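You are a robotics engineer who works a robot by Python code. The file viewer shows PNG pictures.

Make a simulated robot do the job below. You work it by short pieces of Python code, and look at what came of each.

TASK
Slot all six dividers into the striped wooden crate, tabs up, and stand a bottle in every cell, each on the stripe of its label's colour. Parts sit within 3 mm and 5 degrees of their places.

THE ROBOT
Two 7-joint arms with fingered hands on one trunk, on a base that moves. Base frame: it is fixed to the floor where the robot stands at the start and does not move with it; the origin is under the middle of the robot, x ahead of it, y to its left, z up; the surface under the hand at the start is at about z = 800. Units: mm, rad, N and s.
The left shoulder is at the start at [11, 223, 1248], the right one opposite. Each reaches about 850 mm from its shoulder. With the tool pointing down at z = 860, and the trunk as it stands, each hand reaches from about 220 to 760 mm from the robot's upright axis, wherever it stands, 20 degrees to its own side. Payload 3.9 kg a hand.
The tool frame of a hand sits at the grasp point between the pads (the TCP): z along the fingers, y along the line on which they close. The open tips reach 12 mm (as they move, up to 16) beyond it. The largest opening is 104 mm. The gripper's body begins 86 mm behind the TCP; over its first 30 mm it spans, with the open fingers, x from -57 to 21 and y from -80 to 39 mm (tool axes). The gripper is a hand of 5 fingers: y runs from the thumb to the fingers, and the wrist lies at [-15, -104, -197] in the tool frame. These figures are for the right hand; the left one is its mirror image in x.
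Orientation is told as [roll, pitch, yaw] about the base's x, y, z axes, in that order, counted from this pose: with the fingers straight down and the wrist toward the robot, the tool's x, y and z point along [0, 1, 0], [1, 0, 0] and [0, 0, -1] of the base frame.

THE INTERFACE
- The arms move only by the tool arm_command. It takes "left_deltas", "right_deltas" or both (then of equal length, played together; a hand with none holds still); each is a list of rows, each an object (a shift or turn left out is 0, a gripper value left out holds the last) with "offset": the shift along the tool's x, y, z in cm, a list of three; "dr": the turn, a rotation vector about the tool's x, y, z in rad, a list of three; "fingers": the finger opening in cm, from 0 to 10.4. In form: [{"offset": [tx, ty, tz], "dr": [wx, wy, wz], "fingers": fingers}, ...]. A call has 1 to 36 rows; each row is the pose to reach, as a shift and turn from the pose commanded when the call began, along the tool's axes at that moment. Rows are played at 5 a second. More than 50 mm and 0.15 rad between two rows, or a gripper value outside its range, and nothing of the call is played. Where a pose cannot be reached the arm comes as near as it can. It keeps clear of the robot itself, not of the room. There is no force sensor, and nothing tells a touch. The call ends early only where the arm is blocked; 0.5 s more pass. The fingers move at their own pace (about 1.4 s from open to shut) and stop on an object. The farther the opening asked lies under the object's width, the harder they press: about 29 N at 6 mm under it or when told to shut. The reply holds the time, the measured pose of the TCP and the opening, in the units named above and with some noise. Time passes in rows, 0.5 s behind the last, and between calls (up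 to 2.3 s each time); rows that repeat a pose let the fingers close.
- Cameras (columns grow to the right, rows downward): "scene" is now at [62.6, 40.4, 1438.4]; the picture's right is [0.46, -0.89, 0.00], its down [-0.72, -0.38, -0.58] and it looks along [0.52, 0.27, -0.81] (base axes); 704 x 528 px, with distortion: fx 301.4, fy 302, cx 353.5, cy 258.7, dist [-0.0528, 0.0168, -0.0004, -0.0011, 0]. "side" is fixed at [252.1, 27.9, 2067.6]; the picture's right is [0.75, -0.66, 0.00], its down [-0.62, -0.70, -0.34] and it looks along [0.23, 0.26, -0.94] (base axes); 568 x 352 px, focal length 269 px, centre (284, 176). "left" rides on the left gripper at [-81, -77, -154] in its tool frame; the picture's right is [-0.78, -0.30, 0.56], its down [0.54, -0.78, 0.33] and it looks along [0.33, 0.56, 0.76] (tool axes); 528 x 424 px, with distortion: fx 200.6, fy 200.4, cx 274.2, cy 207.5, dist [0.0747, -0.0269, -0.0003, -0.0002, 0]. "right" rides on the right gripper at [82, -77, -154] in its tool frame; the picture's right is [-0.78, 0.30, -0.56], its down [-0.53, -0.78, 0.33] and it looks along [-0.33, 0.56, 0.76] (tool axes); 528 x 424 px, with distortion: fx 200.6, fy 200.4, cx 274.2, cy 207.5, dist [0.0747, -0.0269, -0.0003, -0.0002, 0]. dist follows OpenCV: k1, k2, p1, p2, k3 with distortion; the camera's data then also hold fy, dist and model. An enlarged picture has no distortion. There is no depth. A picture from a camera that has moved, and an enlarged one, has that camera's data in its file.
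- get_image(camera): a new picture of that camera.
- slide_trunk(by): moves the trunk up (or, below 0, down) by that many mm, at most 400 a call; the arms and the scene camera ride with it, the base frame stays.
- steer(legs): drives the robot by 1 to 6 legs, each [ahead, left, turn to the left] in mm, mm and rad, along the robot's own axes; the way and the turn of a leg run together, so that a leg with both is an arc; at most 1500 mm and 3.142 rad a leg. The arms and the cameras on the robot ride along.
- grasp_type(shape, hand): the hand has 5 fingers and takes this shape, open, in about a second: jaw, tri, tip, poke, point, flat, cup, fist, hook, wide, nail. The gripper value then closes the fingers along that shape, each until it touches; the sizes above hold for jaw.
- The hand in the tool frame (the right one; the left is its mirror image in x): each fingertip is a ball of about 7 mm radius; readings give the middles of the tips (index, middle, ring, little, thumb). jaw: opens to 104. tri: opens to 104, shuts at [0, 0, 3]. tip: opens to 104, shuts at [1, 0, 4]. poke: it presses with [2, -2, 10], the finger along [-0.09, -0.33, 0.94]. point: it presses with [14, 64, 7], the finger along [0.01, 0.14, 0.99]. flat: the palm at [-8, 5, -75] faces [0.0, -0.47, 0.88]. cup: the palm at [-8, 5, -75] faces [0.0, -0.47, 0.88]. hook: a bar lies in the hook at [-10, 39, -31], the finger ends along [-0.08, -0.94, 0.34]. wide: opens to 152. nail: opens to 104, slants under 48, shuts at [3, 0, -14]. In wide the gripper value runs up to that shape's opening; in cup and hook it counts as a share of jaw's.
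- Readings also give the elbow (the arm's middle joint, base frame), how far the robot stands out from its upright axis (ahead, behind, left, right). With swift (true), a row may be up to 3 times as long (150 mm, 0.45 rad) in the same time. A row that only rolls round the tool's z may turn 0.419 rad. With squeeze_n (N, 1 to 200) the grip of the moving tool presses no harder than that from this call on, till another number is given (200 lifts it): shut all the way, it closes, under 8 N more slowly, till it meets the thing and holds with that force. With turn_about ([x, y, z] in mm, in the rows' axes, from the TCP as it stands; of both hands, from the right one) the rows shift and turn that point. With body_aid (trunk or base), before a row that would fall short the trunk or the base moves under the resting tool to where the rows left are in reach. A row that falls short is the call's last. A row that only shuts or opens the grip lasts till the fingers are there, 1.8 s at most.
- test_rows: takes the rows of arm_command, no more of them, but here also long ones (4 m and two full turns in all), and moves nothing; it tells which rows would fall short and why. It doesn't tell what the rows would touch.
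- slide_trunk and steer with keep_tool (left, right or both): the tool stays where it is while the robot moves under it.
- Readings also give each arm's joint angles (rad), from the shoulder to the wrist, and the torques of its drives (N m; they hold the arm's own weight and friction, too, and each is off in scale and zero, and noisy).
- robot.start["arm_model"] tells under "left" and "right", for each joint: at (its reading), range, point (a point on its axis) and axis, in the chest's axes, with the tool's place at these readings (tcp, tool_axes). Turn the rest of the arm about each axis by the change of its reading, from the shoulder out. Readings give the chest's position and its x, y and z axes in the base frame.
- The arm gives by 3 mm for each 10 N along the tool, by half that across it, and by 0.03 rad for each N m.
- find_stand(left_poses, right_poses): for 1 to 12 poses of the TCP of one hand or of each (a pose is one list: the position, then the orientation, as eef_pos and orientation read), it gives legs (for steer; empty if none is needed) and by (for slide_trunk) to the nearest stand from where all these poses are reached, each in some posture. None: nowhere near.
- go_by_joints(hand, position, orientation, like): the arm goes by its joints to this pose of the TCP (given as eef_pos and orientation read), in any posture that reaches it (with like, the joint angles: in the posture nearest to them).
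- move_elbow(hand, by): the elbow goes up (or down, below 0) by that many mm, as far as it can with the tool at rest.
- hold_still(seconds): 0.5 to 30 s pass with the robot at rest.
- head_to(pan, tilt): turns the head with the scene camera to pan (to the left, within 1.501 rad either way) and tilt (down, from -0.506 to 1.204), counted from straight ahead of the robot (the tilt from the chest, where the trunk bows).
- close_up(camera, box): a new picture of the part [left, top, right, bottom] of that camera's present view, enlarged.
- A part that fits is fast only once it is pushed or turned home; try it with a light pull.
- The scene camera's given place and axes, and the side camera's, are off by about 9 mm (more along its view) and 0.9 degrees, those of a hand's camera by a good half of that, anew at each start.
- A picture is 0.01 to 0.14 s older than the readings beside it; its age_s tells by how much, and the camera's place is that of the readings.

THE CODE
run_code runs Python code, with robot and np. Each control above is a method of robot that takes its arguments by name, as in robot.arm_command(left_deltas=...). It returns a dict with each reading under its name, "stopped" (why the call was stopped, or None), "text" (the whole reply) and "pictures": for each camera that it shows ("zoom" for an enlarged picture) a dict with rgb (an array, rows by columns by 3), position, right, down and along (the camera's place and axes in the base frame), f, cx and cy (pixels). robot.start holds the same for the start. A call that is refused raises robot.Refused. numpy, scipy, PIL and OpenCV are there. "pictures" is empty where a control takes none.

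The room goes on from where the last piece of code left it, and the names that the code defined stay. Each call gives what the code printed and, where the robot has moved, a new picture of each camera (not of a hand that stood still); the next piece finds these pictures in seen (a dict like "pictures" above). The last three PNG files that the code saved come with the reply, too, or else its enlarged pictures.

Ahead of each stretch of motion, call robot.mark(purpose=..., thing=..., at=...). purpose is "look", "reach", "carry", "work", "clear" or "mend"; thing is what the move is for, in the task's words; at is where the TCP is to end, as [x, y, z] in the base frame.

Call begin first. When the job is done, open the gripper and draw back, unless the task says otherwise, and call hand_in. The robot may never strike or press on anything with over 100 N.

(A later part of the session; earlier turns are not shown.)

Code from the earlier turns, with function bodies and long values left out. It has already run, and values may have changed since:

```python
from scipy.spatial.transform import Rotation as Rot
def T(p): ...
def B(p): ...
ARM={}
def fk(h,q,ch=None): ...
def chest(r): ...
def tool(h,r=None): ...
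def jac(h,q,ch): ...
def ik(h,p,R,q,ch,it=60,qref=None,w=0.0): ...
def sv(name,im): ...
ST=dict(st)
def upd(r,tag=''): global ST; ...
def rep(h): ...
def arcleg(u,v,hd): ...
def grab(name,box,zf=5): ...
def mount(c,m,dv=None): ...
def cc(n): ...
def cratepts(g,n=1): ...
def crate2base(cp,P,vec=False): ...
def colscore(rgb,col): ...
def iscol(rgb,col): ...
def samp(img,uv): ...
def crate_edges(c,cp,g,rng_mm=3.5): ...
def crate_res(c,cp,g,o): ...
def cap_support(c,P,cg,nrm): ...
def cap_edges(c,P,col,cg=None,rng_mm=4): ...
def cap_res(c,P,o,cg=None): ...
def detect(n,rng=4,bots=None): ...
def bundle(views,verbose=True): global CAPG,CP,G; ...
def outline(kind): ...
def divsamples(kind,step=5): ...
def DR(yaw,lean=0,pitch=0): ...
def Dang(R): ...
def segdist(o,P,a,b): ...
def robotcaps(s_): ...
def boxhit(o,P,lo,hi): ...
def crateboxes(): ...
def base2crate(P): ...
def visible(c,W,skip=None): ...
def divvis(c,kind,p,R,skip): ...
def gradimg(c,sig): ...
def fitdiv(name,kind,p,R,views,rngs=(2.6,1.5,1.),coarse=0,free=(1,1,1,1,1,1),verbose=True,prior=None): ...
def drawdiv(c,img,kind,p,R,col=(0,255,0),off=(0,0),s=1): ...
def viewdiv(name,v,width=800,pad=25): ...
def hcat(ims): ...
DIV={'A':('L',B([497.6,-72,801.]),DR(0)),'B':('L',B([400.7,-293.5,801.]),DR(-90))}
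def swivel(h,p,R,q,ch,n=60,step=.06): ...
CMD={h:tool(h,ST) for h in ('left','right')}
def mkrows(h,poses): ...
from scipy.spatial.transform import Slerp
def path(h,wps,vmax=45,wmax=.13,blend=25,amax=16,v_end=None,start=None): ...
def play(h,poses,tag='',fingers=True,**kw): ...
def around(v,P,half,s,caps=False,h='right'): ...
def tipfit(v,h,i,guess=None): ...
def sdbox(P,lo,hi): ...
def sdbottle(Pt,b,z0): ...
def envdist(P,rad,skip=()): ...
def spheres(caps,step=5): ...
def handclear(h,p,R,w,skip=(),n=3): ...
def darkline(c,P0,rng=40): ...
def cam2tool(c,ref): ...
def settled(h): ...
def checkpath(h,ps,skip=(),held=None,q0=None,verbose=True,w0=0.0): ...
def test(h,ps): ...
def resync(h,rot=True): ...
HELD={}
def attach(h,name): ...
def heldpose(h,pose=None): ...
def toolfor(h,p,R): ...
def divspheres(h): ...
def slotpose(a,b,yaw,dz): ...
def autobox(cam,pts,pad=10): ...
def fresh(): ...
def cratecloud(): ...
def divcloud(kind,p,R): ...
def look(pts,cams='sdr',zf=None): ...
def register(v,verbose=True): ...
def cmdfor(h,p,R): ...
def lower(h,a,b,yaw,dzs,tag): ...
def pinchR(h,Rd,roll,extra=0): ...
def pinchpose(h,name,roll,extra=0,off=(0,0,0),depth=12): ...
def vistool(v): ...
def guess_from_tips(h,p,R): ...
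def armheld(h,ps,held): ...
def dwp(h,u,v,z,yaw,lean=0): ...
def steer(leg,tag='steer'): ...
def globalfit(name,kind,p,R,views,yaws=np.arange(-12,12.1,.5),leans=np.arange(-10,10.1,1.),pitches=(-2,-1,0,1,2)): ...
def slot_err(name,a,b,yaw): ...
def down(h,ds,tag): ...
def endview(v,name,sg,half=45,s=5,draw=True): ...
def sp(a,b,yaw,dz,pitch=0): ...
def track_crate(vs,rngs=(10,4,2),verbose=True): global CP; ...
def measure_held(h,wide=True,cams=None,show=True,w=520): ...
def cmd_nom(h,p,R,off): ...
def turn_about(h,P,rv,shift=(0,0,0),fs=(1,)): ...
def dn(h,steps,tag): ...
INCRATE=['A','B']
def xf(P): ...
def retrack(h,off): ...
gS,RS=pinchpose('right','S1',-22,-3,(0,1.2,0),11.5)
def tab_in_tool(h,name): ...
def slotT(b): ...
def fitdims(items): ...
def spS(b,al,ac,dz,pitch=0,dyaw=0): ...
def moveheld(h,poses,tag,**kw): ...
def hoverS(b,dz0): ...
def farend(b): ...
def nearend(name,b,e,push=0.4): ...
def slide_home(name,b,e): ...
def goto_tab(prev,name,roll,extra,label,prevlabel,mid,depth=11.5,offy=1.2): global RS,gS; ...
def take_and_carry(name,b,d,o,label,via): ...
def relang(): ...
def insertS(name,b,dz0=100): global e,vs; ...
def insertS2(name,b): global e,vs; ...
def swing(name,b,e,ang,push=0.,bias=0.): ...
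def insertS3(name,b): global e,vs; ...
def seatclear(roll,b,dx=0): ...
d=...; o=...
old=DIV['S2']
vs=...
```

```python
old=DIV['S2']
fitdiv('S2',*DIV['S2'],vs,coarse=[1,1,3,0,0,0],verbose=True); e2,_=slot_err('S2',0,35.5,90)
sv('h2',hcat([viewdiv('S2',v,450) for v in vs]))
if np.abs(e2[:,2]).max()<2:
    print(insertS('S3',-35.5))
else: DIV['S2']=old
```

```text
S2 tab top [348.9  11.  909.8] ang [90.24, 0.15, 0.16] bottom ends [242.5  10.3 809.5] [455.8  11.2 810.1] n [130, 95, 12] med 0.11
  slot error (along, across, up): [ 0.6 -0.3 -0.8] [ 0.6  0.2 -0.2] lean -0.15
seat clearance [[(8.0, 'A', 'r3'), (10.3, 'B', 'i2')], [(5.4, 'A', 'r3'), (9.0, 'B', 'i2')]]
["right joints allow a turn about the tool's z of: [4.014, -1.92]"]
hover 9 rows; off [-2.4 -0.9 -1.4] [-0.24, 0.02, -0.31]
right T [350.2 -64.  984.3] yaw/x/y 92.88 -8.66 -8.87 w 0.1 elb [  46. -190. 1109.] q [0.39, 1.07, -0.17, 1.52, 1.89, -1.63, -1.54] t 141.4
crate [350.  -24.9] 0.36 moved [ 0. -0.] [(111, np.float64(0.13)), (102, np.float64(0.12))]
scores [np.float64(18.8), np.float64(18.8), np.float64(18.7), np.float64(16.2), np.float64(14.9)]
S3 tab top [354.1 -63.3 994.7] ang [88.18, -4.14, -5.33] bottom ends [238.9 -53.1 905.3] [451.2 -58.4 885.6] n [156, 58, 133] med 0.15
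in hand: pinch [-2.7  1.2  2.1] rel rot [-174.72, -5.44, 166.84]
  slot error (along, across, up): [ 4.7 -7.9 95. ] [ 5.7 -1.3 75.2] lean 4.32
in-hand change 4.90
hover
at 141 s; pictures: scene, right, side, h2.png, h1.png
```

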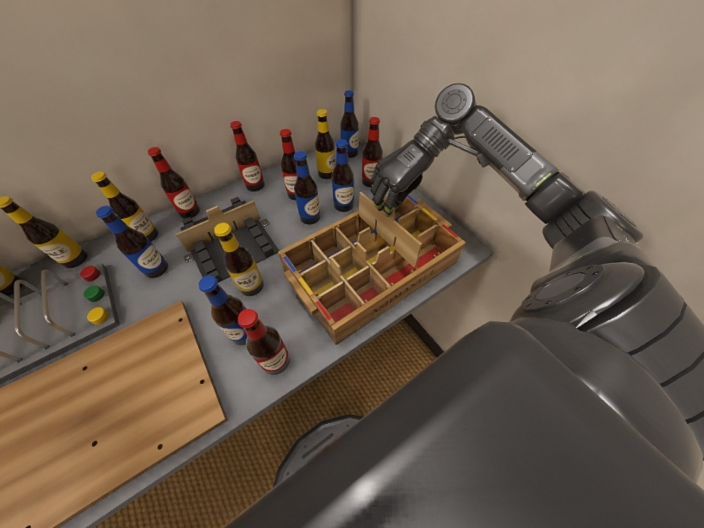

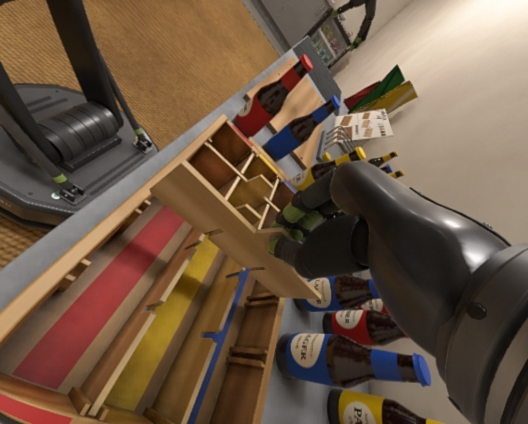

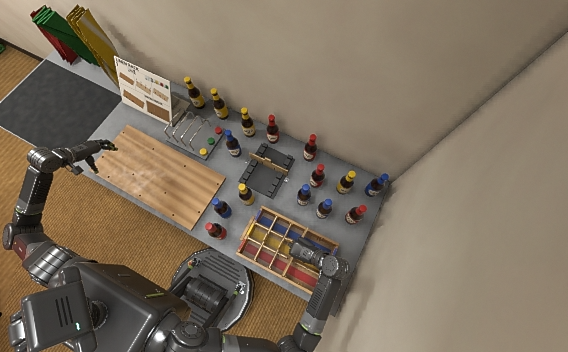

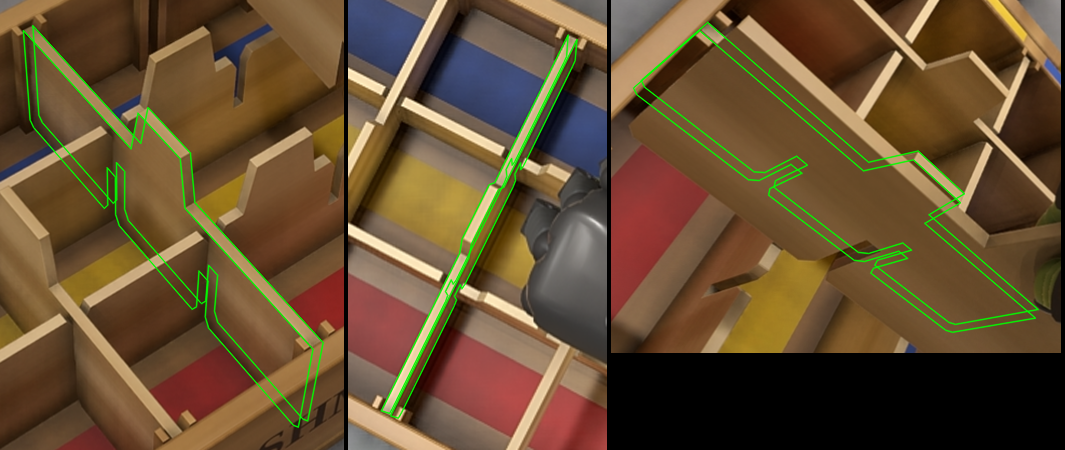

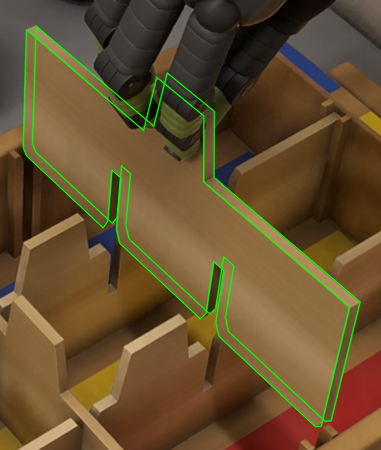

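```python
print(ST['right_fingertips'])
R1=HELD['right'][2].copy()
moveheld('right',[spS(-35.5,2.2,0,85.5,-4)],'level')
vs=measure_held('right',show=False); e,ln=slot_err('S3',0,-35.5,90); print('in-hand change %.2f'%np.degrees(np.linalg.norm(Rot.from_matrix(R1.T@HELD['right'][2]).as_rotvec())))
sv('h1',hcat([viewdiv('S3',v,450) for v in vs])); print(ST['right_fingertips'])
```

```text
[[6.7, 7.6, 4.5], [-12.3, 6.0, 2.7], [-28.2, 2.2, 0.0], [-42.8, 3.3, -12.2], [0.8, -7.5, 2.0]]
["right joints allow a turn about the tool's z of: [3.84, -1.92]"]
level 1 rows; off [-1.3 -1.1 -2.5] [-0.07, 0.2, -0.24]
right T [352.4 -62.1 984. ] yaw/x/y 95.73 -9.42 -4.76 w 0.1 elb [  51. -190. 1110.] q [0.42, 1.08, -0.2, 1.56, 1.84, -1.63, -1.53] t 141.9
crate [350.  -24.7] 0.37 moved [-0.   0.1] [(113, np.float64(0.13)), (96, np.float64(0.11))]
scores [np.float64(20.4), np.float64(20.4), np.float64(20.4), np.float64(20.4), np.float64(20.4)]
S3 tab top [355.2 -59.8 995. ] ang [90.26, -0.48, -4.36] bottom ends [241.2 -59.6 903.4] [453.9 -58.5 887.2] n [159, 28, 131] med 0.15
in hand: pinch [-1.9  2.1  1.4] rel rot [-174.5, -5.17, 166.72]
  slot error (along, across, up): [ 2.3 -1.3 93.1] [ 2.9 -1.1 76.9] lean 0.48
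in-hand change 0.38
[[6.7, 7.6, 4.5], [-12.3, 6.0, 2.7], [-28.2, 2.2, 0.0], [-42.8, 3.3, -12.2], [0.8, -7.5, 2.0]]
at 142 s; pictures: scene, right, side, h1.png
```

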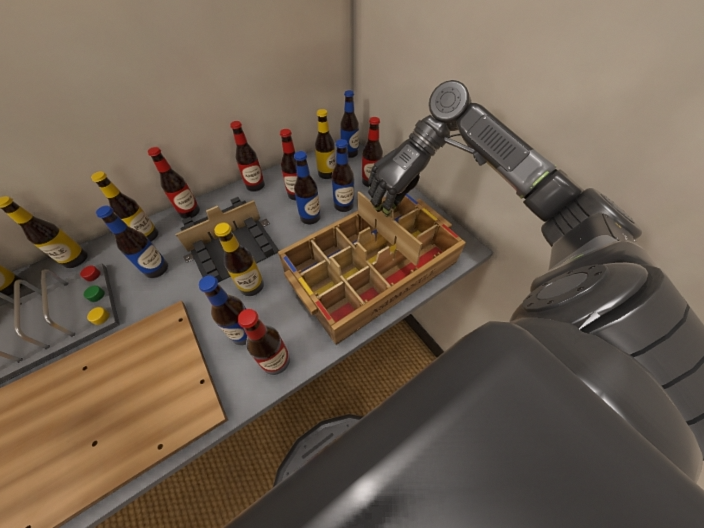

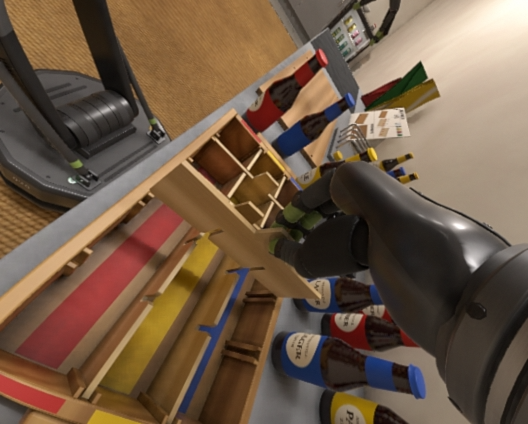

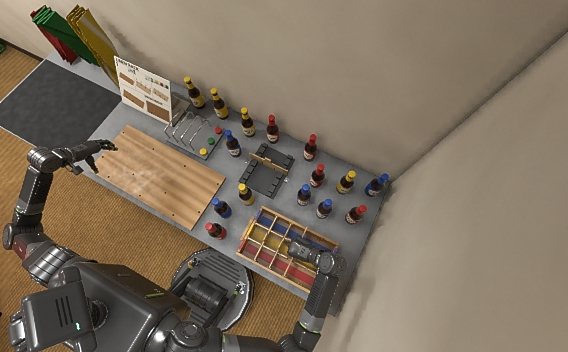

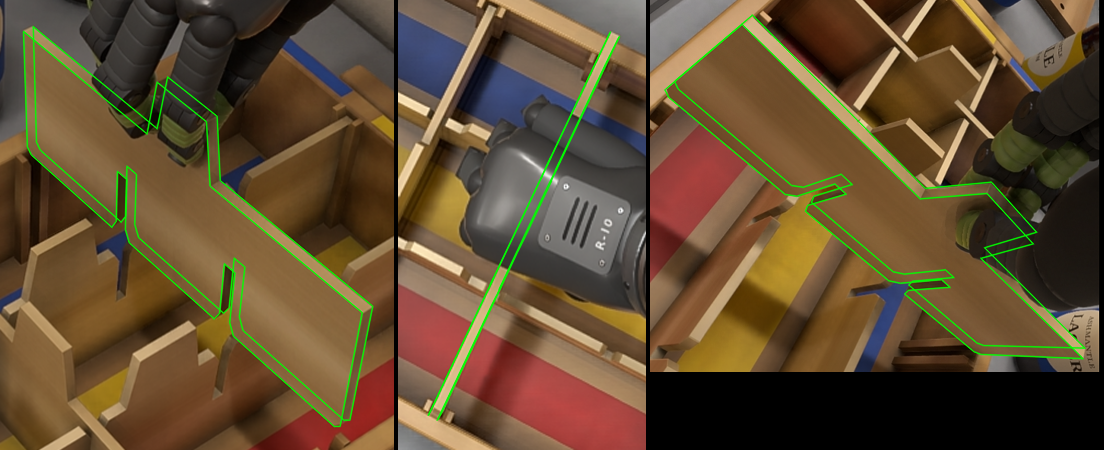

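```python
print(insertS2('S3',-35.5)); print(ST['right_fingertips'])
```

```text
["right joints allow a turn about the tool's z of: [3.84, -1.92]"]
farend 6 rows; off [-1.3  1.3 -0.7] [0.2, 0.31, 0.04]
right T [355.5 -60.2 971.9] yaw/x/y 96.16 -9.65 -4.53 w 0.0 elb [  55. -185. 1105.] q [0.42, 1.06, -0.21, 1.54, 1.82, -1.62, -1.56] t 143.3
crate [350.  -24.9] 0.37 moved [-0.  -0.2] [(112, np.float64(0.12)), (97, np.float64(0.1))]
scores [np.float64(19.6), np.float64(16.4), np.float64(15.8), np.float64(14.7), np.float64(14.6)]
S3 tab top [358.5 -59.1 981.3] ang [90.79, 0.7, -4.89] bottom ends [243.8 -61.8 890.8] [456.3 -59.1 872.6] n [153, 27, 137] med 0.15
in hand: pinch [-1.7  0.5  2.9] rel rot [-174.8, -6.11, 165.9]
  slot error (along, across, up): [-0.2  0.8 80.4] [ 0.6 -0.6 62.2] lean -0.74
["right joints allow a turn about the tool's z of: [2.967, -1.92]"]
swing 2 rows; off [-1.6 -0.5 -1.9] [-0.21, -0.02, 0.08]
right T [352.7 -62.  967.9] yaw/x/y 96.31 -11.49 -3.92 w 0.1 elb [  46. -192. 1105.] q [0.37, 1.07, -0.19, 1.57, 1.81, -1.59, -1.58] t 144.1
crate [350.  -24.9] 0.37 moved [-0.  0.] [(111, np.float64(0.16)), (97, np.float64(0.1))]
scores [np.float64(17.3), np.float64(17.3), np.float64(17.2), np.float64(17.1), np.float64(12.3)]
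S3 tab top [356.5 -59.6 978.1] ang [91.51, 1.22, -3.74] bottom ends [243.7 -64.5 885.3] [456.4 -59.2 871.4] n [150, 28, 130] med 0.15
in hand: pinch [-2.9  1.6  2.5] rel rot [-175.52, -6.06, 165.1]
  slot error (along, across, up): [-0.1  3.5 75. ] [ 0.4 -0.5 61.1] lean -1.29
["right joints allow a turn about the tool's z of: [2.967, -1.92]"]
swing 2 rows; off [-0.8 -0.2 -0.3] [-0.33, 0.18, -0.21]
right T [353.3 -60.2 969.2] yaw/x/y 95.19 -11.43 -3.80 w 0.2 elb [  43. -192. 1107.] q [0.36, 1.08, -0.18, 1.59, 1.81, -1.57, -1.56] t 144.5
crate [350.  -24.8] 0.36 moved [0.  0.1] [(110, np.float64(0.13)), (95, np.float64(0.12))]
scores [np.float64(17.2), np.float64(15.8), np.float64(15.0), np.float64(15.0), np.float64(14.8)]
S3 tab top [356.9 -58.6 978. ] ang [92.92, 3.13, -4.18] bottom ends [243.7 -69.4 886.2] [456.2 -59.4 870.7] n [153, 55, 131] med 0.15
in hand: pinch [-2.2  0.4  3.7] rel rot [-178.39, -7.32, 164.48]
  slot error (along, across, up): [-0.   8.5 75.8] [ 0.7 -0.2 60.3] lean -3.31
["right joints allow a turn about the tool's z of: [2.793, -1.92]"]
swing 2 rows; off [-1.1  0.1  0.1] [0.12, -0.13, -0.01]
right T [352.5 -55.9 969. ] yaw/x/y 93.11 -12.11 -4.22 w 0.2 elb [  38. -191. 1105.] q [0.32, 1.08, -0.15, 1.62, 1.82, -1.52, -1.53] t 145.4
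crate [350.  -24.9] 0.37 moved [ 0.  -0.1] [(110, np.float64(0.13)), (90, np.float64(0.11))]
scores [np.float64(18.1), np.float64(18.1), np.float64(17.8), np.float64(17.5), np.float64(15.3)]
S3 tab top [355.8 -54.4 978.9] ang [91.76, 4.43, -3.93] bottom ends [242.9 -65.  886.8] [455.6 -59.6 872.2] n [153, 59, 132] med 0.15
in hand: pinch [-2.   0.3  2.5] rel rot [-179.61, -8.83, 163.95]
  slot error (along, across, up): [ 0.8  3.9 76.4] [ 1.3 -0.1 61.8] lean -4.51
nearend not lined up
[[6.7, 5.9, 3.9], [-7.4, 6.5, 2.6], [-28.2, 2.2, 0.0], [-42.8, 3.3, -12.2], [0.5, -7.8, 3.4]]
at 145 s; pictures: scene, right, side, h1.png
```

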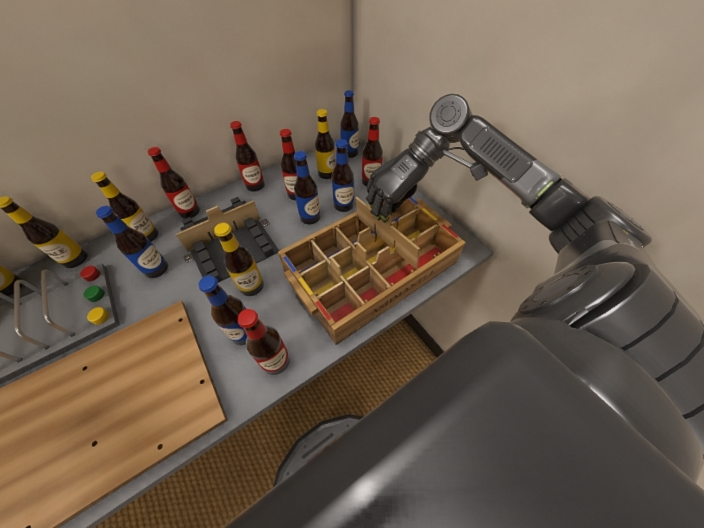

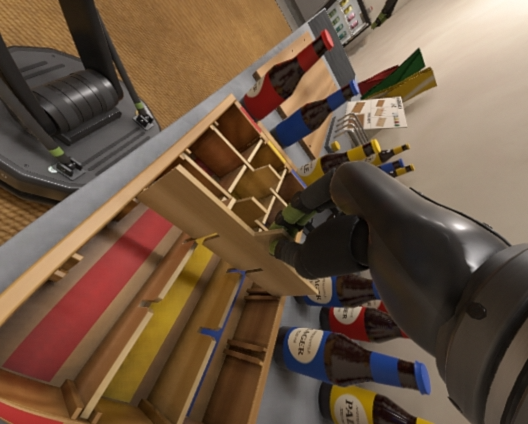

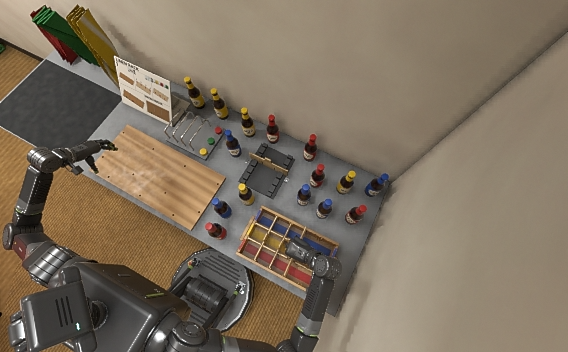

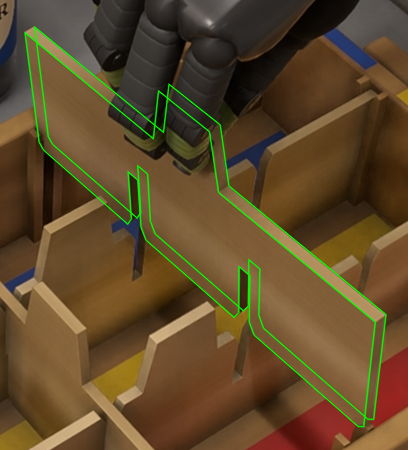

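```python
R1=HELD['right'][2].copy()
kind,p,R=DIV['S3']; pT,RT_=spS(-35.5,0.2,0,68.6,-3.75)
Rm=Slerp([0,1],Rot.from_matrix([R,RT_]))(.55).as_matrix()
moveheld('right',[(p+(pT-p)*.55,Rm),(pT,RT_)],'upright')
vs=measure_held('right',False,show=False); e,ln=slot_err('S3',0,-35.5,90); print('in-hand change %.2f'%np.degrees(np.linalg.norm(Rot.from_matrix(R1.T@HELD['right'][2]).as_rotvec())))
sv('h1',hcat([viewdiv('S3',v,450) for v in vs])); print(ST['right_fingertips'])
```

```text
["right joints allow a turn about the tool's z of: [3.84, -1.92]"]
upright 2 rows; off [-2.3 -0.7  1.5] [-0.07, -0.01, -0.02]
right T [352.1 -61.9 970.1] yaw/x/y 90.79 -12.24 -8.56 w 0.2 elb [  31. -194. 1102.] q [0.28, 1.08, -0.11, 1.57, 1.88, -1.53, -1.57] t 146.3
crate [350.  -24.8] 0.37 moved [-0.  0.] [(110, np.float64(0.14)), (100, np.float64(0.13))]
scores [np.float64(17.7), np.float64(17.6), np.float64(17.5), np.float64(16.8), np.float64(14.0)]
S3 tab top [356.6 -61.2 978.9] ang [89.34, -1.71, -3.73] bottom ends [243.7 -57.1 886.1] [456.5 -59.2 872.2] n [154, 27, 131] med 0.16
in hand: pinch [-3.   0.4  4. ] rel rot [-178.2, -7.2, 164.3]
  slot error (along, across, up): [-0.2 -3.9 75.7] [ 0.3 -0.5 61.8] lean 1.77
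in-hand change 2.16
[[5.5, 6.4, 4.4], [-7.4, 6.5, 2.6], [-28.2, 2.2, 0.0], [-42.8, 3.3, -12.2], [1.4, -6.9, 0.3]]
at 146 s; pictures: scene, right, side, h1.png
```

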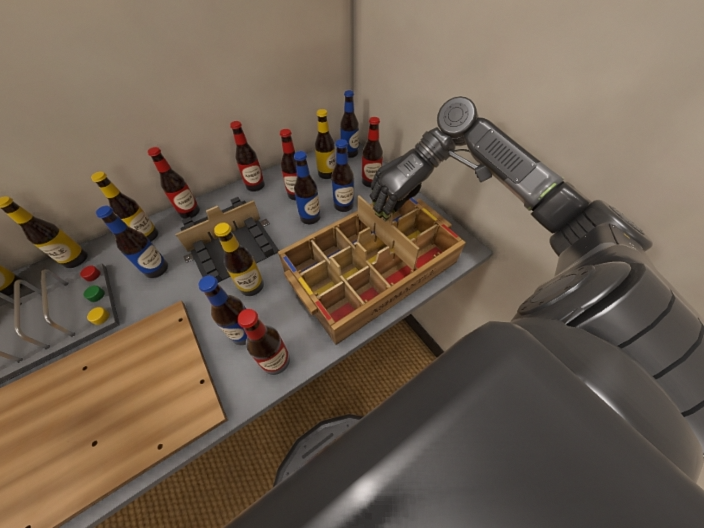

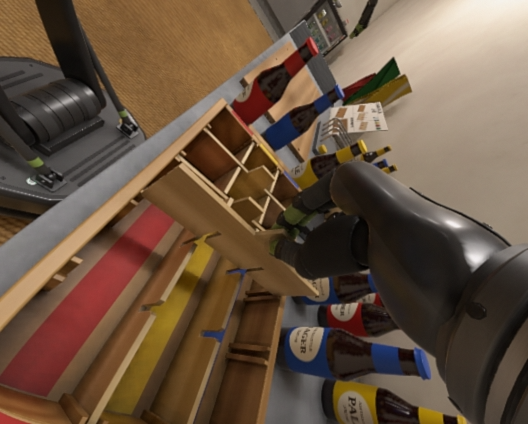

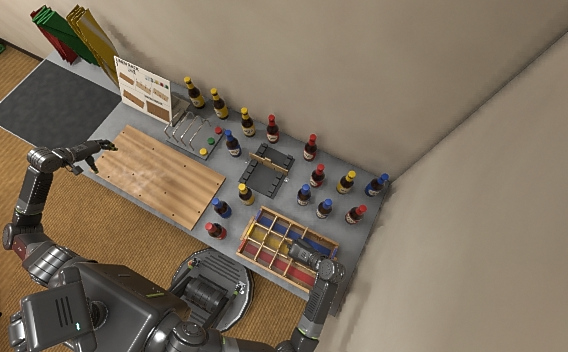

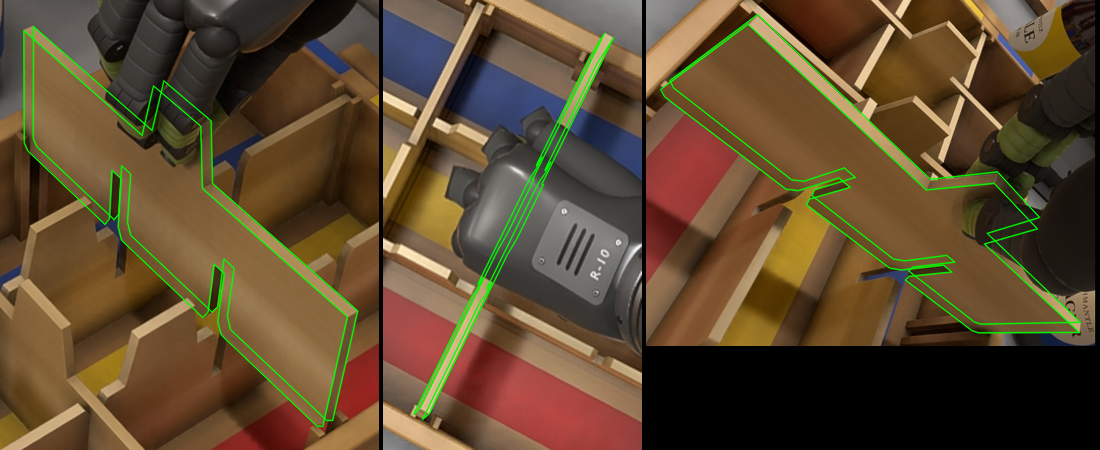

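```python
R1=HELD['right'][2].copy()
kind,p,R=DIV['S3']; pT,RT_=spS(-35.5,0.0,0,68.3,-3.55); f=.8
Rm=Slerp([0,1],Rot.from_matrix([R,RT_]))(f).as_matrix()
moveheld('right',[(p+(pT-p)*f,Rm)],'line')
vs=measure_held('right',False,show=False); e,ln=slot_err('S3',0,-35.5,90); print('in-hand change %.2f'%np.degrees(np.linalg.norm(Rot.from_matrix(R1.T@HELD['right'][2]).as_rotvec())))
sv('h1',hcat([viewdiv('S3',v,450) for v in vs])); print(ST['right_fingertips'])
if abs(e[0,1])<1.5 and e[0,0]<0.3 and e[0,2]<75.8:
    e[0,2]=min(e[0,2],75.5); e[0,1]=np.clip(e[0,1],-1.29,1.29); print(insertS3('S3',-35.5)); print(ST['right_fingertips'])
```

```text
["right joints allow a turn about the tool's z of: [2.967, -1.92]"]
line 1 rows; off [-1.2  0.4  1.2] [-0.12, -0.07, -0.23]
right T [353.  -60.3 969.5] yaw/x/y 91.72 -12.40 -7.10 w 0.6 elb [  32. -192. 1101.] q [0.29, 1.08, -0.12, 1.58, 1.86, -1.52, -1.56] t 147.0
crate [350.  -24.8] 0.37 moved [ 0. -0.] [(110, np.float64(0.15)), (95, np.float64(0.12))]
scores [np.float64(19.0), np.float64(19.0), np.float64(19.0), np.float64(18.8), np.float64(16.4)]
S3 tab top [356.8 -60.  978.7] ang [90.31, -0.19, -3.89] bottom ends [243.6 -60.3 886.2] [456.4 -59.1 871.7] n [152, 50, 136] med 0.15
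in hand: pinch [-2.3 -0.1  3.3] rel rot [-178.58, -7.21, 163.89]
  slot error (along, across, up): [-0.  -0.8 75.8] [ 0.5 -0.6 61.4] lean 0.20
in-hand change 0.52
[[6.5, 5.7, 4.8], [-7.4, 6.5, 2.6], [-28.2, 2.2, 0.0], [-42.8, 3.3, -12.2], [1.8, -8.1, 1.3]]
at 147 s; pictures: scene, side, h1.png
```

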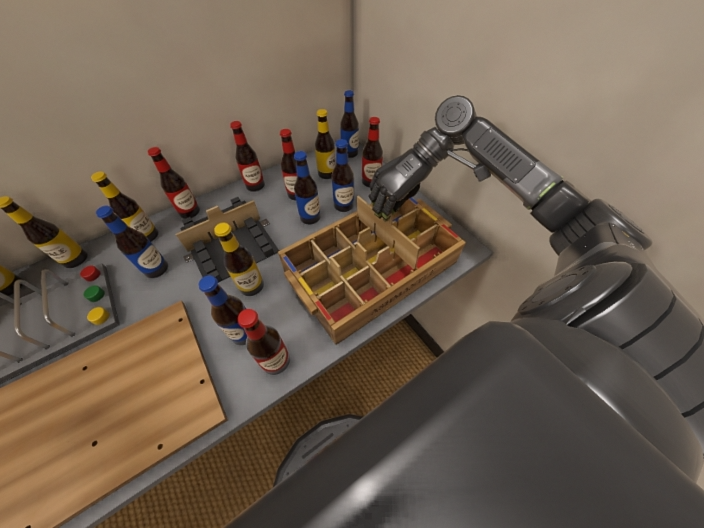

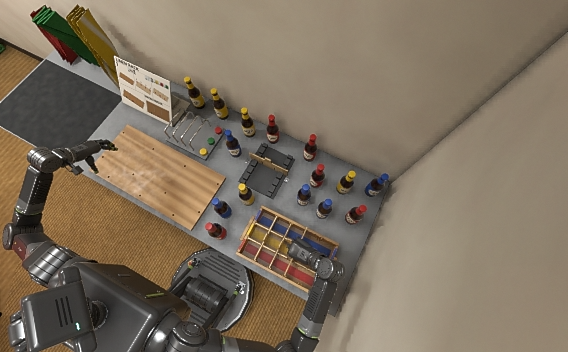

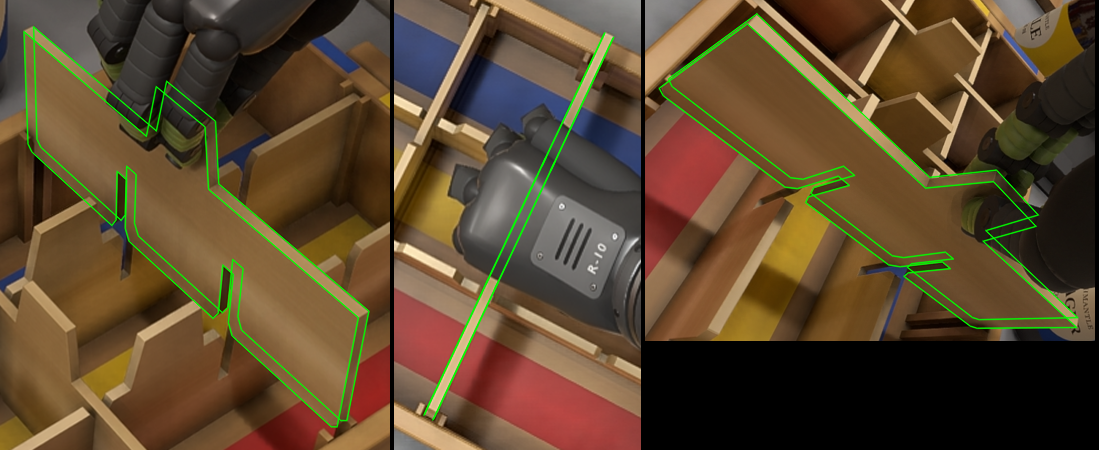

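```python
e[0,2]=75.5; print(insertS3('S3',-35.5)); print(ST['right_fingertips'])
```

```text
["right joints allow a turn about the tool's z of: [2.967, -1.92]"]
swing 4 rows; off [-0.6 -0.5  0.9] [-0.01, 0.04, 0.03]
right T [348.4 -61.7 962.2] yaw/x/y 92.25 -16.10 -7.10 w 0.6 elb [  16. -198. 1102.] q [0.19, 1.09, -0.05, 1.62, 1.87, -1.47, -1.63] t 148.1
crate [350.1 -24.8] 0.37 moved [0. 0.] [(109, np.float64(0.15)), (105, np.float64(0.13))]
scores [np.float64(17.6), np.float64(17.6), np.float64(17.6), np.float64(14.3), np.float64(12.4)]
S3 tab top [351.2 -61.3 972.4] ang [90.4, -0.85, -0.29] bottom ends [244.  -60.6 872.9] [457.3 -59.1 871.9] n [151, 28, 129] med 0.16
in hand: pinch [-2.1  0.2  2.5] rel rot [-177.98, -6.79, 163.87]
  slot error (along, across, up): [-0.4 -0.4 62.6] [-0.4 -0.6 61.5] lean 0.84
["right joints allow a turn about the tool's z of: [3.84, -1.92]"]
slide 6 rows; off [-0.8 -0.4 -0.8] [-0.01, 0.04, 0.03]
right T [347.8 -61.6 924.5] yaw/x/y 92.25 -16.10 -7.10 w 0.6 elb [  13. -187. 1084.] q [0.15, 1.04, -0.07, 1.58, 1.83, -1.44, -1.7] t 149.6
crate [350.  -24.9] 0.37 moved [-0.  -0.1] [(104, np.float64(0.16)), (111, np.float64(0.1))]
scores [np.float64(14.0), np.float64(13.9), np.float64(13.8), np.float64(12.0), np.float64(11.2)]
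S3 tab top [349.2 -61.3 934.6] ang [90.43, -0.92, 0.28] bottom ends [243.  -60.5 834.1] [456.3 -58.9 835.1] n [105, 28, 103] med 0.14
in hand: pinch [-0.9  0.1  2.3] rel rot [-177.98, -6.71, 164.44]
  slot error (along, across, up): [ 0.5 -0.6 23.7] [ 0.5 -0.8 24.8] lean 0.92
["right joints allow a turn about the tool's z of: [4.014, -1.92]"]
seat 5 rows; off [-0.8 -0.   1.7] [-0.01, 0.04, 0.03]
right T [347.8 -61.3 901.1] yaw/x/y 92.25 -16.10 -7.10 w 0.6 elb [  15. -178. 1074.] q [0.15, 1.01, -0.09, 1.54, 1.8, -1.42, -1.75] t 151.2
crate [350.1 -24.9] 0.37 moved [ 0. -0.] [(105, np.float64(0.18)), (103, np.float64(0.11))]
scores [np.float64(13.1), np.float64(12.3), np.float64(12.3), np.float64(11.9), np.float64(11.4)]
S3 tab top [350.7 -61.1 909.8] ang [90.28, -0.67, -0.05] bottom ends [244.  -60.4 809.9] [457.3 -59.4 809.7] n [74, 28, 90] med 0.12
in hand: pinch [-1.9 -0.3  3.9] rel rot [-177.91, -7.0, 164.12]
  slot error (along, across, up): [-0.3 -0.6 -0.4] [-0.3 -0.3 -0.6] lean 0.67
done
[[6.7, 6.5, 4.0], [-7.4, 6.5, 2.6], [-28.2, 2.2, 0.0], [-42.8, 3.3, -12.2], [2.3, -6.7, 1.5]]
at 151 s; pictures: scene, right, side, h1.png
```

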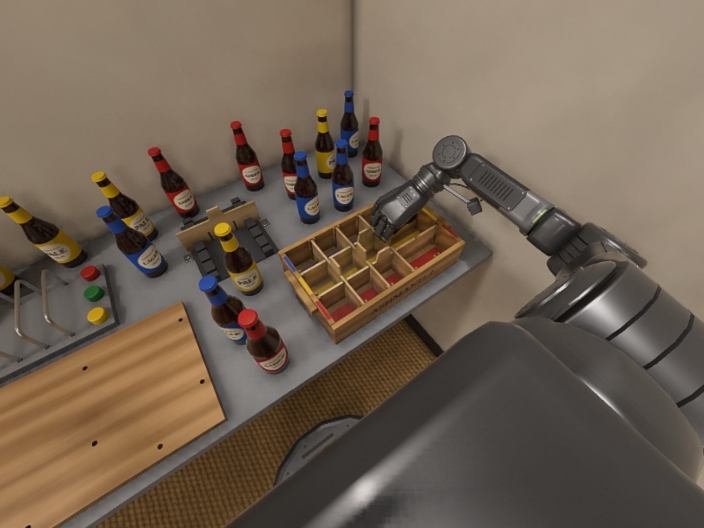

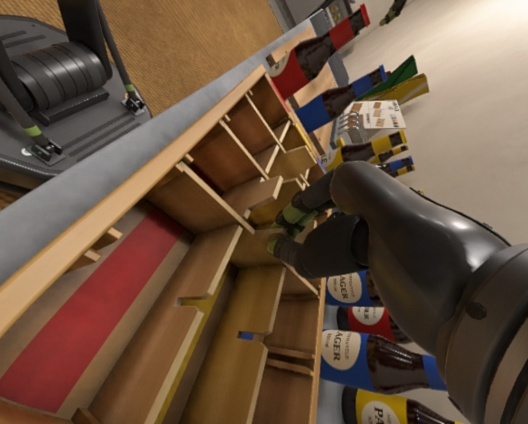

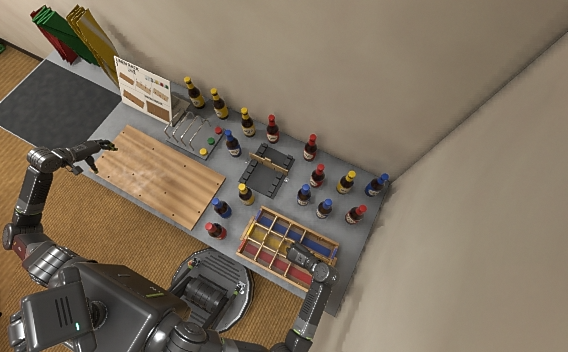

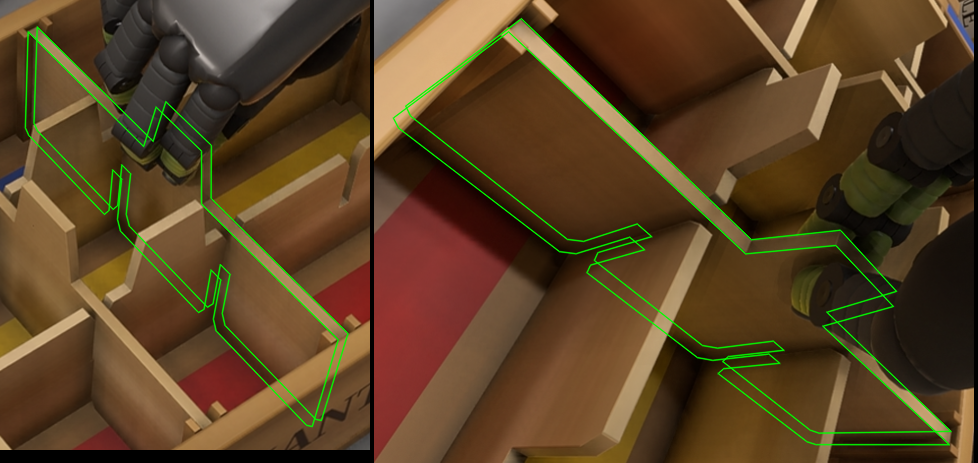

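```python
print([handclear('right',*tool('right',ST),w,('S3',),2) for w in (0,12,15)])
print(T(DIV['S4'][1]),Dang(DIV['S4'][2]))
ch=chest(ST); rg=ARM['right']['rg']; print(rg)
for roll in (0,4,8,12):
  for extra in (0,-3,-6):
    g,R=pinchpose('right','S4',roll,extra,(0,1.2,0),11.5)
    q,e_=ik('right',B(g),R,np.array([1.03,0.03,-0.96,0.86,0.14,-1.11,0.68]),ch,60)
    Pj=fk('right',q,ch)[2]
    print(roll,extra,g.round(1),'err %.1f'%e_,q.round(2),'reach',np.linalg.norm(Pj[5]-Pj[1]).round(),handclear('right',B(g),R,15,('S4',),2))
```

```text
[[(6.3, 'A', 'r3'), (10.1, 'B', 'i2')], [(3.7, 'A', 'r3'), (9.6, 'B', 'i2')], [(3.4, 'A', 'r3'), (9.6, 'B', 'i2')]]
[673.2 244.1 805. ] [-0.6 -0.3 -0. ]
[[-1.2  3. ]
 [-0.4  2.6]
 [-2.6  2.6]
 [ 0.   2.5]
 [-2.9  2.9]
 [-2.   2. ]
 [-3.   3. ]]
0 0 [671.5 245.9 895.8] err 0.0 [ 1.1 -0.  -0.8  0.6  0.3 -0.8  0.6] reach 615.0 [(34.0, 'Y1', 'wrist'), (54.4, 'rack', 't3')]
0 -3 [671.4 245.9 895.8] err 0.0 [ 1.1  0.  -0.9  0.7  0.3 -0.8  0.6] reach 608.0 [(22.9, 'Y1', 'wrist'), (53.7, 'rack', 't3')]
0 -6 [671.3 245.9 895.8] err 0.0 [ 1.   0.1 -0.9  0.8  0.2 -0.8  0.7] reach 601.0 [(11.8, 'Y1', 'wrist'), (52.9, 'rack', 't3')]
4 0 [671.5 246.  895.6] err 0.0 [ 1.1 -0.  -0.9  0.6  0.3 -0.9  0.6] reach 617.0 [(32.6, 'Y1', 'wrist'), (54.4, 'rack', 't3')]
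4 -3 [671.4 246.  895.6] err 0.0 [ 1.1 -0.  -0.9  0.6  0.2 -0.8  0.7] reach 610.0 [(21.4, 'Y1', 'wrist'), (53.6, 'rack', 't3')]
4 -6 [671.3 246.  895.6] err 0.0 [ 1.   0.  -0.9  0.7  0.2 -0.8  0.7] reach 604.0 [(10.1, 'Y1', 'wrist'), (52.8, 'rack', 't3')]
8 0 [671.5 246.2 895.5] err 0.0 [ 1.1 -0.1 -0.9  0.5  0.2 -0.9  0.6] reach 621.0 [(32.0, 'Y1', 'wrist'), (54.3, 'rack', 't3')]
8 -3 [671.4 246.2 895.5] err 0.0 [ 1.1 -0.  -0.9  0.6  0.2 -0.9  0.7] reach 614.0 [(20.7, 'Y1', 'wrist'), (53.5, 'rack', 't3')]
8 -6 [671.3 246.2 895.5] err 0.0 [ 1.1 -0.  -0.9  0.7  0.1 -0.9  0.7] reach 607.0 [(9.4, 'Y1', 'wrist'), (52.7, 'rack', 't3')]
12 0 [671.5 246.3 895.3] err 0.0 [ 1.2 -0.1 -0.9  0.4  0.2 -0.9  0.6] reach 625.0 [(32.4, 'Y1', 'wrist'), (54.2, 'rack', 't3')]
12 -3 [671.4 246.3 895.3] err 0.0 [ 1.1 -0.1 -0.9  0.5  0.1 -0.9  0.7] reach 618.0 [(21.0, 'Y1', 'wrist'), (53.4, 'rack', 't3')]
12 -6 [671.3 246.3 895.3] err 0.0 [ 1.1 -0.  -1.   0.6  0.1 -0.9  0.7] reach 611.0 [(9.6, 'Y1', 'wrist'), (52.7, 'rack', 't3')]
at 151 s; pictures: none, as the robot has not moved
```

```python
H0=HELD['right']; q0=np.array(ST['right_joint angles'])
for roll in (0,4,8,12):
  for extra in (0,-3):
    g,R=pinchpose('right','S4',roll,extra,(0,1.2,0),11.5)
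    kind,p,Rd=DIV['S4']; P=p+Rd@[0,0,88]; Rl=Rd@Rot.from_euler('x',-2.5,degrees=True).as_matrix()
    HELD['right']=('S4',R.T@(P-Rl@[0,0,88]-B(g)),R.T@Rl)
    out=[]
    for dz,pi in ((108,0),(85,-4),(0,0)):
        pt,Rt=toolfor('right',*spS(-106.5,0,0,dz,pi)); q,e_=ik('right',B(pt),Rt,q0,ch,60); Pj=fk('right',q,ch)[2]
        out.append((round(e_,1),q[5].round(2),T(Pj[3]).round().tolist(),T(Pj[5]).round().tolist(),handclear('right',B(pt),Rt,15,('S4',),1)))
    print(roll,extra,np.degrees(Rot.from_matrix(HELD['right'][2]).as_euler('ZXY')).round(1)); [print('    ',o_) for o_ in out]
HELD['right']=H0
```

```text
0 0 [-178.3   -4.1  180. ]
     (np.float64(0.0), np.float64(-1.87), [77.0, -195.0, 1132.0], [368.0, -250.0, 1199.0], [(35.0, 'wallR', 'wrist')])
     (np.float64(0.0), np.float64(-1.9), [95.0, -184.0, 1125.0], [387.0, -250.0, 1174.0], [(35.3, 'wallR', 'wrist')])
     (np.float64(0.0), np.float64(-1.72), [73.0, -180.0, 1097.0], [368.0, -250.0, 1091.0], [(16.6, 'A', 'r3')])
0 -3 [-178.3   -7.1  180. ]
     (np.float64(0.0), np.float64(-1.88), [79.0, -194.0, 1130.0], [368.0, -260.0, 1192.0], [(25.1, 'wallR', 'wrist')])
     (np.float64(0.0), np.float64(-1.91), [97.0, -183.0, 1124.0], [387.0, -260.0, 1167.0], [(25.5, 'wallR', 'wrist')])
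     (np.float64(0.0), np.float64(-1.75), [77.0, -177.0, 1095.0], [368.0, -260.0, 1084.0], [(17.4, 'A', 'r3')])
4 0 [-178.1   -4.1  176. ]
     (np.float64(0.0), np.float64(-1.81), [64.0, -200.0, 1132.0], [355.0, -250.0, 1199.0], [(34.8, 'wallR', 'wrist')])
     (np.float64(0.0), np.float64(-1.84), [82.0, -190.0, 1124.0], [374.0, -250.0, 1175.0], [(35.2, 'wallR', 'wrist')])
     (np.float64(0.0), np.float64(-1.66), [59.0, -184.0, 1096.0], [355.0, -250.0, 1091.0], [(18.4, 'A', 'r3')])
4 -3 [-178.1   -7.1  176. ]
     (np.float64(0.0), np.float64(-1.82), [65.0, -198.0, 1130.0], [355.0, -260.0, 1193.0], [(25.0, 'wallR', 'wrist')])
     (np.float64(0.0), np.float64(-1.86), [84.0, -188.0, 1122.0], [375.0, -260.0, 1169.0], [(25.3, 'wallR', 'wrist')])
     (np.float64(0.0), np.float64(-1.69), [63.0, -182.0, 1093.0], [355.0, -260.0, 1085.0], [(19.2, 'A', 'r3')])
8 0 [-177.9   -4.1  172. ]
     (np.float64(0.0), np.float64(-1.74), [50.0, -204.0, 1133.0], [342.0, -250.0, 1199.0], [(34.6, 'wallR', 'wrist')])
     (np.float64(0.0), np.float64(-1.78), [68.0, -195.0, 1123.0], [361.0, -250.0, 1176.0], [(34.9, 'wallR', 'wrist')])
     (np.float64(0.0), np.float64(-1.61), [45.0, -187.0, 1094.0], [342.0, -250.0, 1091.0], [(20.1, 'A', 'r3')])
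8 -3 [-177.9   -7.1  172. ]
     (np.float64(0.0), np.float64(-1.76), [52.0, -202.0, 1130.0], [343.0, -260.0, 1193.0], [(24.8, 'wallR', 'wrist')])
     (np.float64(0.0), np.float64(-1.8), [70.0, -193.0, 1121.0], [362.0, -260.0, 1170.0], [(25.1, 'wallR', 'wrist')])
     (np.float64(0.0), np.float64(-1.64), [49.0, -185.0, 1092.0], [343.0, -260.0, 1085.0], [(21.0, 'A', 'r3')])
12 0 [-177.7   -4.1  168. ]
     (np.float64(0.0), np.float64(-1.67), [36.0, -208.0, 1135.0], [329.0, -250.0, 1198.0], [(34.3, 'wallR', 'wrist')])
     (np.float64(0.0), np.float64(-1.72), [54.0, -199.0, 1123.0], [348.0, -250.0, 1176.0], [(34.7, 'wallR', 'wrist')])
     (np.float64(0.0), np.float64(-1.55), [32.0, -190.0, 1093.0], [329.0, -250.0, 1090.0], [(21.9, 'A', 'r3')])
12 -3 [-177.7   -7.1  168.1]
     (np.float64(0.0), np.float64(-1.7), [38.0, -206.0, 1131.0], [330.0, -260.0, 1192.0], [(24.5, 'wallR', 'wrist')])
     (np.float64(0.0), np.float64(-1.75), [57.0, -197.0, 1121.0], [349.0, -260.0, 1170.0], [(24.8, 'wallR', 'wrist')])
     (np.float64(0.0), np.float64(-1.59), [36.0, -188.0, 1091.0], [330.0, -260.0, 1084.0], [(22.3, 'B', 'i3')])
at 151 s; pictures: none, as the robot has not moved
```

```python
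def goto_tab(prev,name,roll,extra,label,prevlabel,mid,depth=11.5,offy=1.2,wrel=13.):
    global gS,RS
    INCRATE.append(prev) if prev not in INCRATE else None
    gS,RS=pinchpose('right',name,roll,extra,(0,offy,0),depth)
    g=T(CMD['right'][0]); Rn=CMD['right'][1]
    Rm=Slerp([0,1],Rot.from_matrix([Rn,RS]))(.72).as_matrix()
    rel=[(CMD['right'][0].copy(),Rn,wrel)]
    ps=path('right',[(g+[0,0,48],Rn,wrel),(mid,Rm,15),(gS+[0,-10,55],RS,15),(gS+[0,0,26],RS,15)],start=(B(g),Rn,wrel),blend=[18,50,14],vmax=46,wmax=.14)
    q,best,e=checkpath('right',ps,(prev,)); print(handclear('right',B(gS),RS,15,(name,)))
    r=robot.test_rows(right_deltas=mkrows('right',rel+ps)); ok='every row' in r['text']
    if not ok or e>1 or min(v[0] for k,v in best.items() if k not in 'AB')<6 or min(v[0] for v in best.values())<2: print(r['text'][:300]); return False
    robot.mark(purpose='clear',thing=prevlabel,at=B(g+[0,0,48]).round().tolist())
    play('right',rel,'release')
    robot.mark(purpose='reach',thing=label,at=B(gS).round().tolist())
    play('right',ps,'to'+name); HELD.pop('right',None); return True
if goto_tab('S3','S4',6,-1.5,'fourth short divider','third short divider',(520,120,1030)):
    d,o=tab_in_tool('right','S4')
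```

```text
17 rows; ik err 0.0 limit margins [1.31, 0.34, 1.88, 0.63, 1.03, 0.56, 1.29] end elbow [ 263.  126. 1104.] [('S4', 8.9, 't3', [671.0, 246.0, 922.0]), ('A', 10.0, 'r3', [349.0, -61.0, 915.0]), ('B', 16.0, 'i2', [349.0, -61.0, 915.0]), ('S2', 36.0, 'm2', [349.0, -61.0, 915.0])]
[(26.6, 'Y1', 'wrist'), (53.9, 'rack', 't3'), (81.8, 'table', 't3')]
["right joints allow a turn about the tool's z of: [4.014, -1.92]"]
release 1 rows; off [-0.4  0.1  1.3] [-0.01, 0.04, 0.03]
right T [348.2 -61.1 900.7] yaw/x/y 92.25 -16.10 -7.10 w 12.7 elb [  16. -182. 1075.] q [0.15, 1.01, -0.09, 1.54, 1.8, -1.42, -1.75] t 152.6
["right joints allow a turn about the tool's z of: [0.524, -0.698]"]
toS4 17 rows; off [-2.1 -1.1 -1.7] [-0.23, 0.37, -0.08]
right T [669.3 244.9 919.9] yaw/x/y 1.09 -6.47 -7.78 w 14.7 elb [ 262.  117. 1100.] q [1.06, -0.03, -0.73, 0.71, 0.13, -0.98, 0.54] t 157.0
seen shift [-0.2  0.7  1.5] hand by camera - command [-2.7 -0.1 -1.5]
at 157 s; pictures: scene, right, side, h1.png
```

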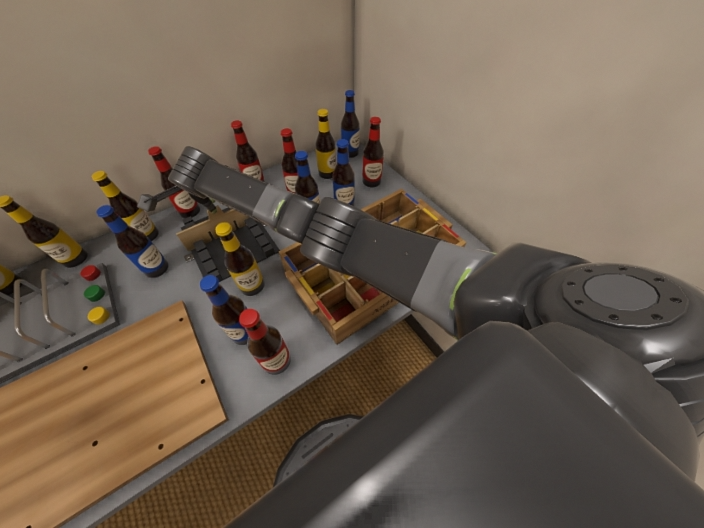

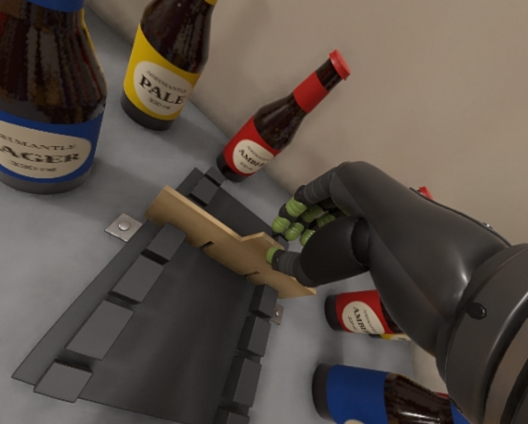

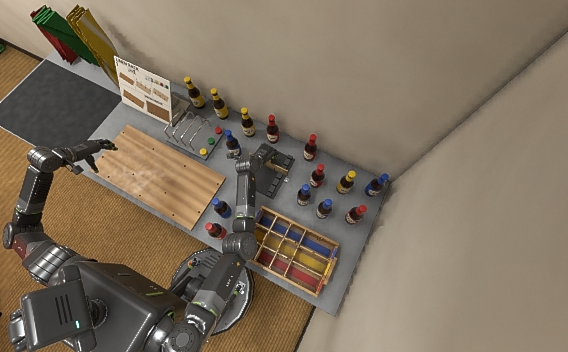

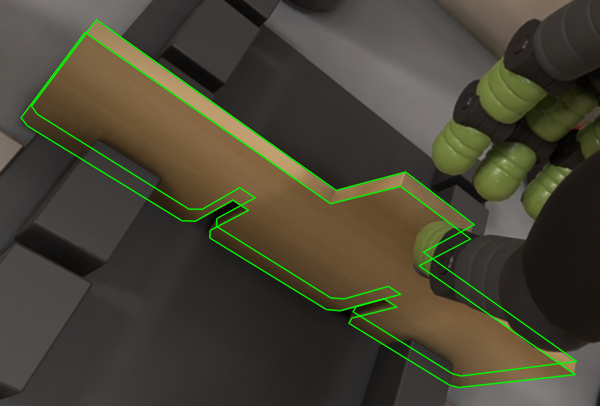

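```python
vs=take_and_carry('S4',-106.5,np.array([-.2,.5,.2]),o,'fourth short divider',lambda u0,y0,uS:[(u0-6,238,1010,y0),(540,125,1055,30),(392,-85,1005,75)])
```

```text
["right joints allow a turn about the tool's z of: [0.349, -0.524]"]
at 3 rows; off [-1.4 -0.5 -1.4] [-0.35, 0.36, -0.1]
right T [671.9 246.1 895.4] yaw/x/y 1.08 -6.59 -7.79 w 14.7 elb [ 268.  126. 1111.] q [1.09, -0.04, -0.84, 0.59, 0.2, -0.88, 0.6] t 158.0
["right joints allow a turn about the tool's z of: [0.349, -0.524]"]
close 1 rows; off [-1.3 -0.7 -1.5] [-0.35, 0.36, -0.1]
right T [672.  245.8 895.3] yaw/x/y 1.08 -6.59 -7.79 w 0.0 elb [ 268.  126. 1111.] q [1.09, -0.04, -0.84, 0.6, 0.2, -0.88, 0.6] t 159.1
[[5.7, 8.3, 4.9], [-11.3, 7.4, 3.7], [-28.0, 1.5, 0.1], [-42.4, 4.4, -13.0], [-0.3, -5.1, 2.7]]
22 rows; ik err 0.0 limit margins [1.63, 0.37, 1.73, 0.61, 1.06, 0.09, 1.41] end elbow [  67. -185. 1106.] [('wallR', 23.3, 'wrist', [349.0, -132.0, 1022.0]), ('held-B2', 31.5, '', [509.0, 84.0, 1135.0]), ('held-crate', 33.9, '', [349.0, -132.0, 1008.0]), ('Y1', 35.2, 'arm', [673.0, 247.0, 909.0])]
["right joints allow a turn about the tool's z of: [4.887, -1.571]"]
carryS4 22 rows; off [ 1.  -0.7  0.9] [-0.13, 0.23, -0.19]
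right T [ 350.  -132.9 1009.2] yaw/x/y 91.91 -6.36 -7.38 w 0.0 elb [  61. -200. 1137.] q [0.54, 1.13, -0.22, 1.3, 1.91, -1.78, -1.62] t 164.9
[[6.1, 6.4, 3.7], [-12.9, 5.8, 3.1], [-27.5, 0.7, 0.9], [-43.0, 2.5, -12.2], [1.1, -6.0, 1.8]]
crate [350.1 -24.8] 0.36 moved [0.  0.1] [(91, np.float64(0.12)), (115, np.float64(0.14))]
scores [np.float64(22.1), np.float64(22.1), np.float64(22.1), np.float64(19.1), np.float64(15.0)]
S4 tab top [ 353.8 -130.6 1019.3] ang [87.01, 1.51, 0.41] bottom ends [ 247.9 -127.8  918.5] [ 460.9 -138.9  920.1] n [164, 28, 144] med 0.11
in hand: pinch [-3.7  1.5  2.5] rel rot [-175.24, -9.4, 174.68]
  slot error (along, across, up): [ -3.8  -4.2 108.2] [ -3.4   8.2 109.7] lean -1.53
at 165 s; pictures: scene, right, side, h1.png
```

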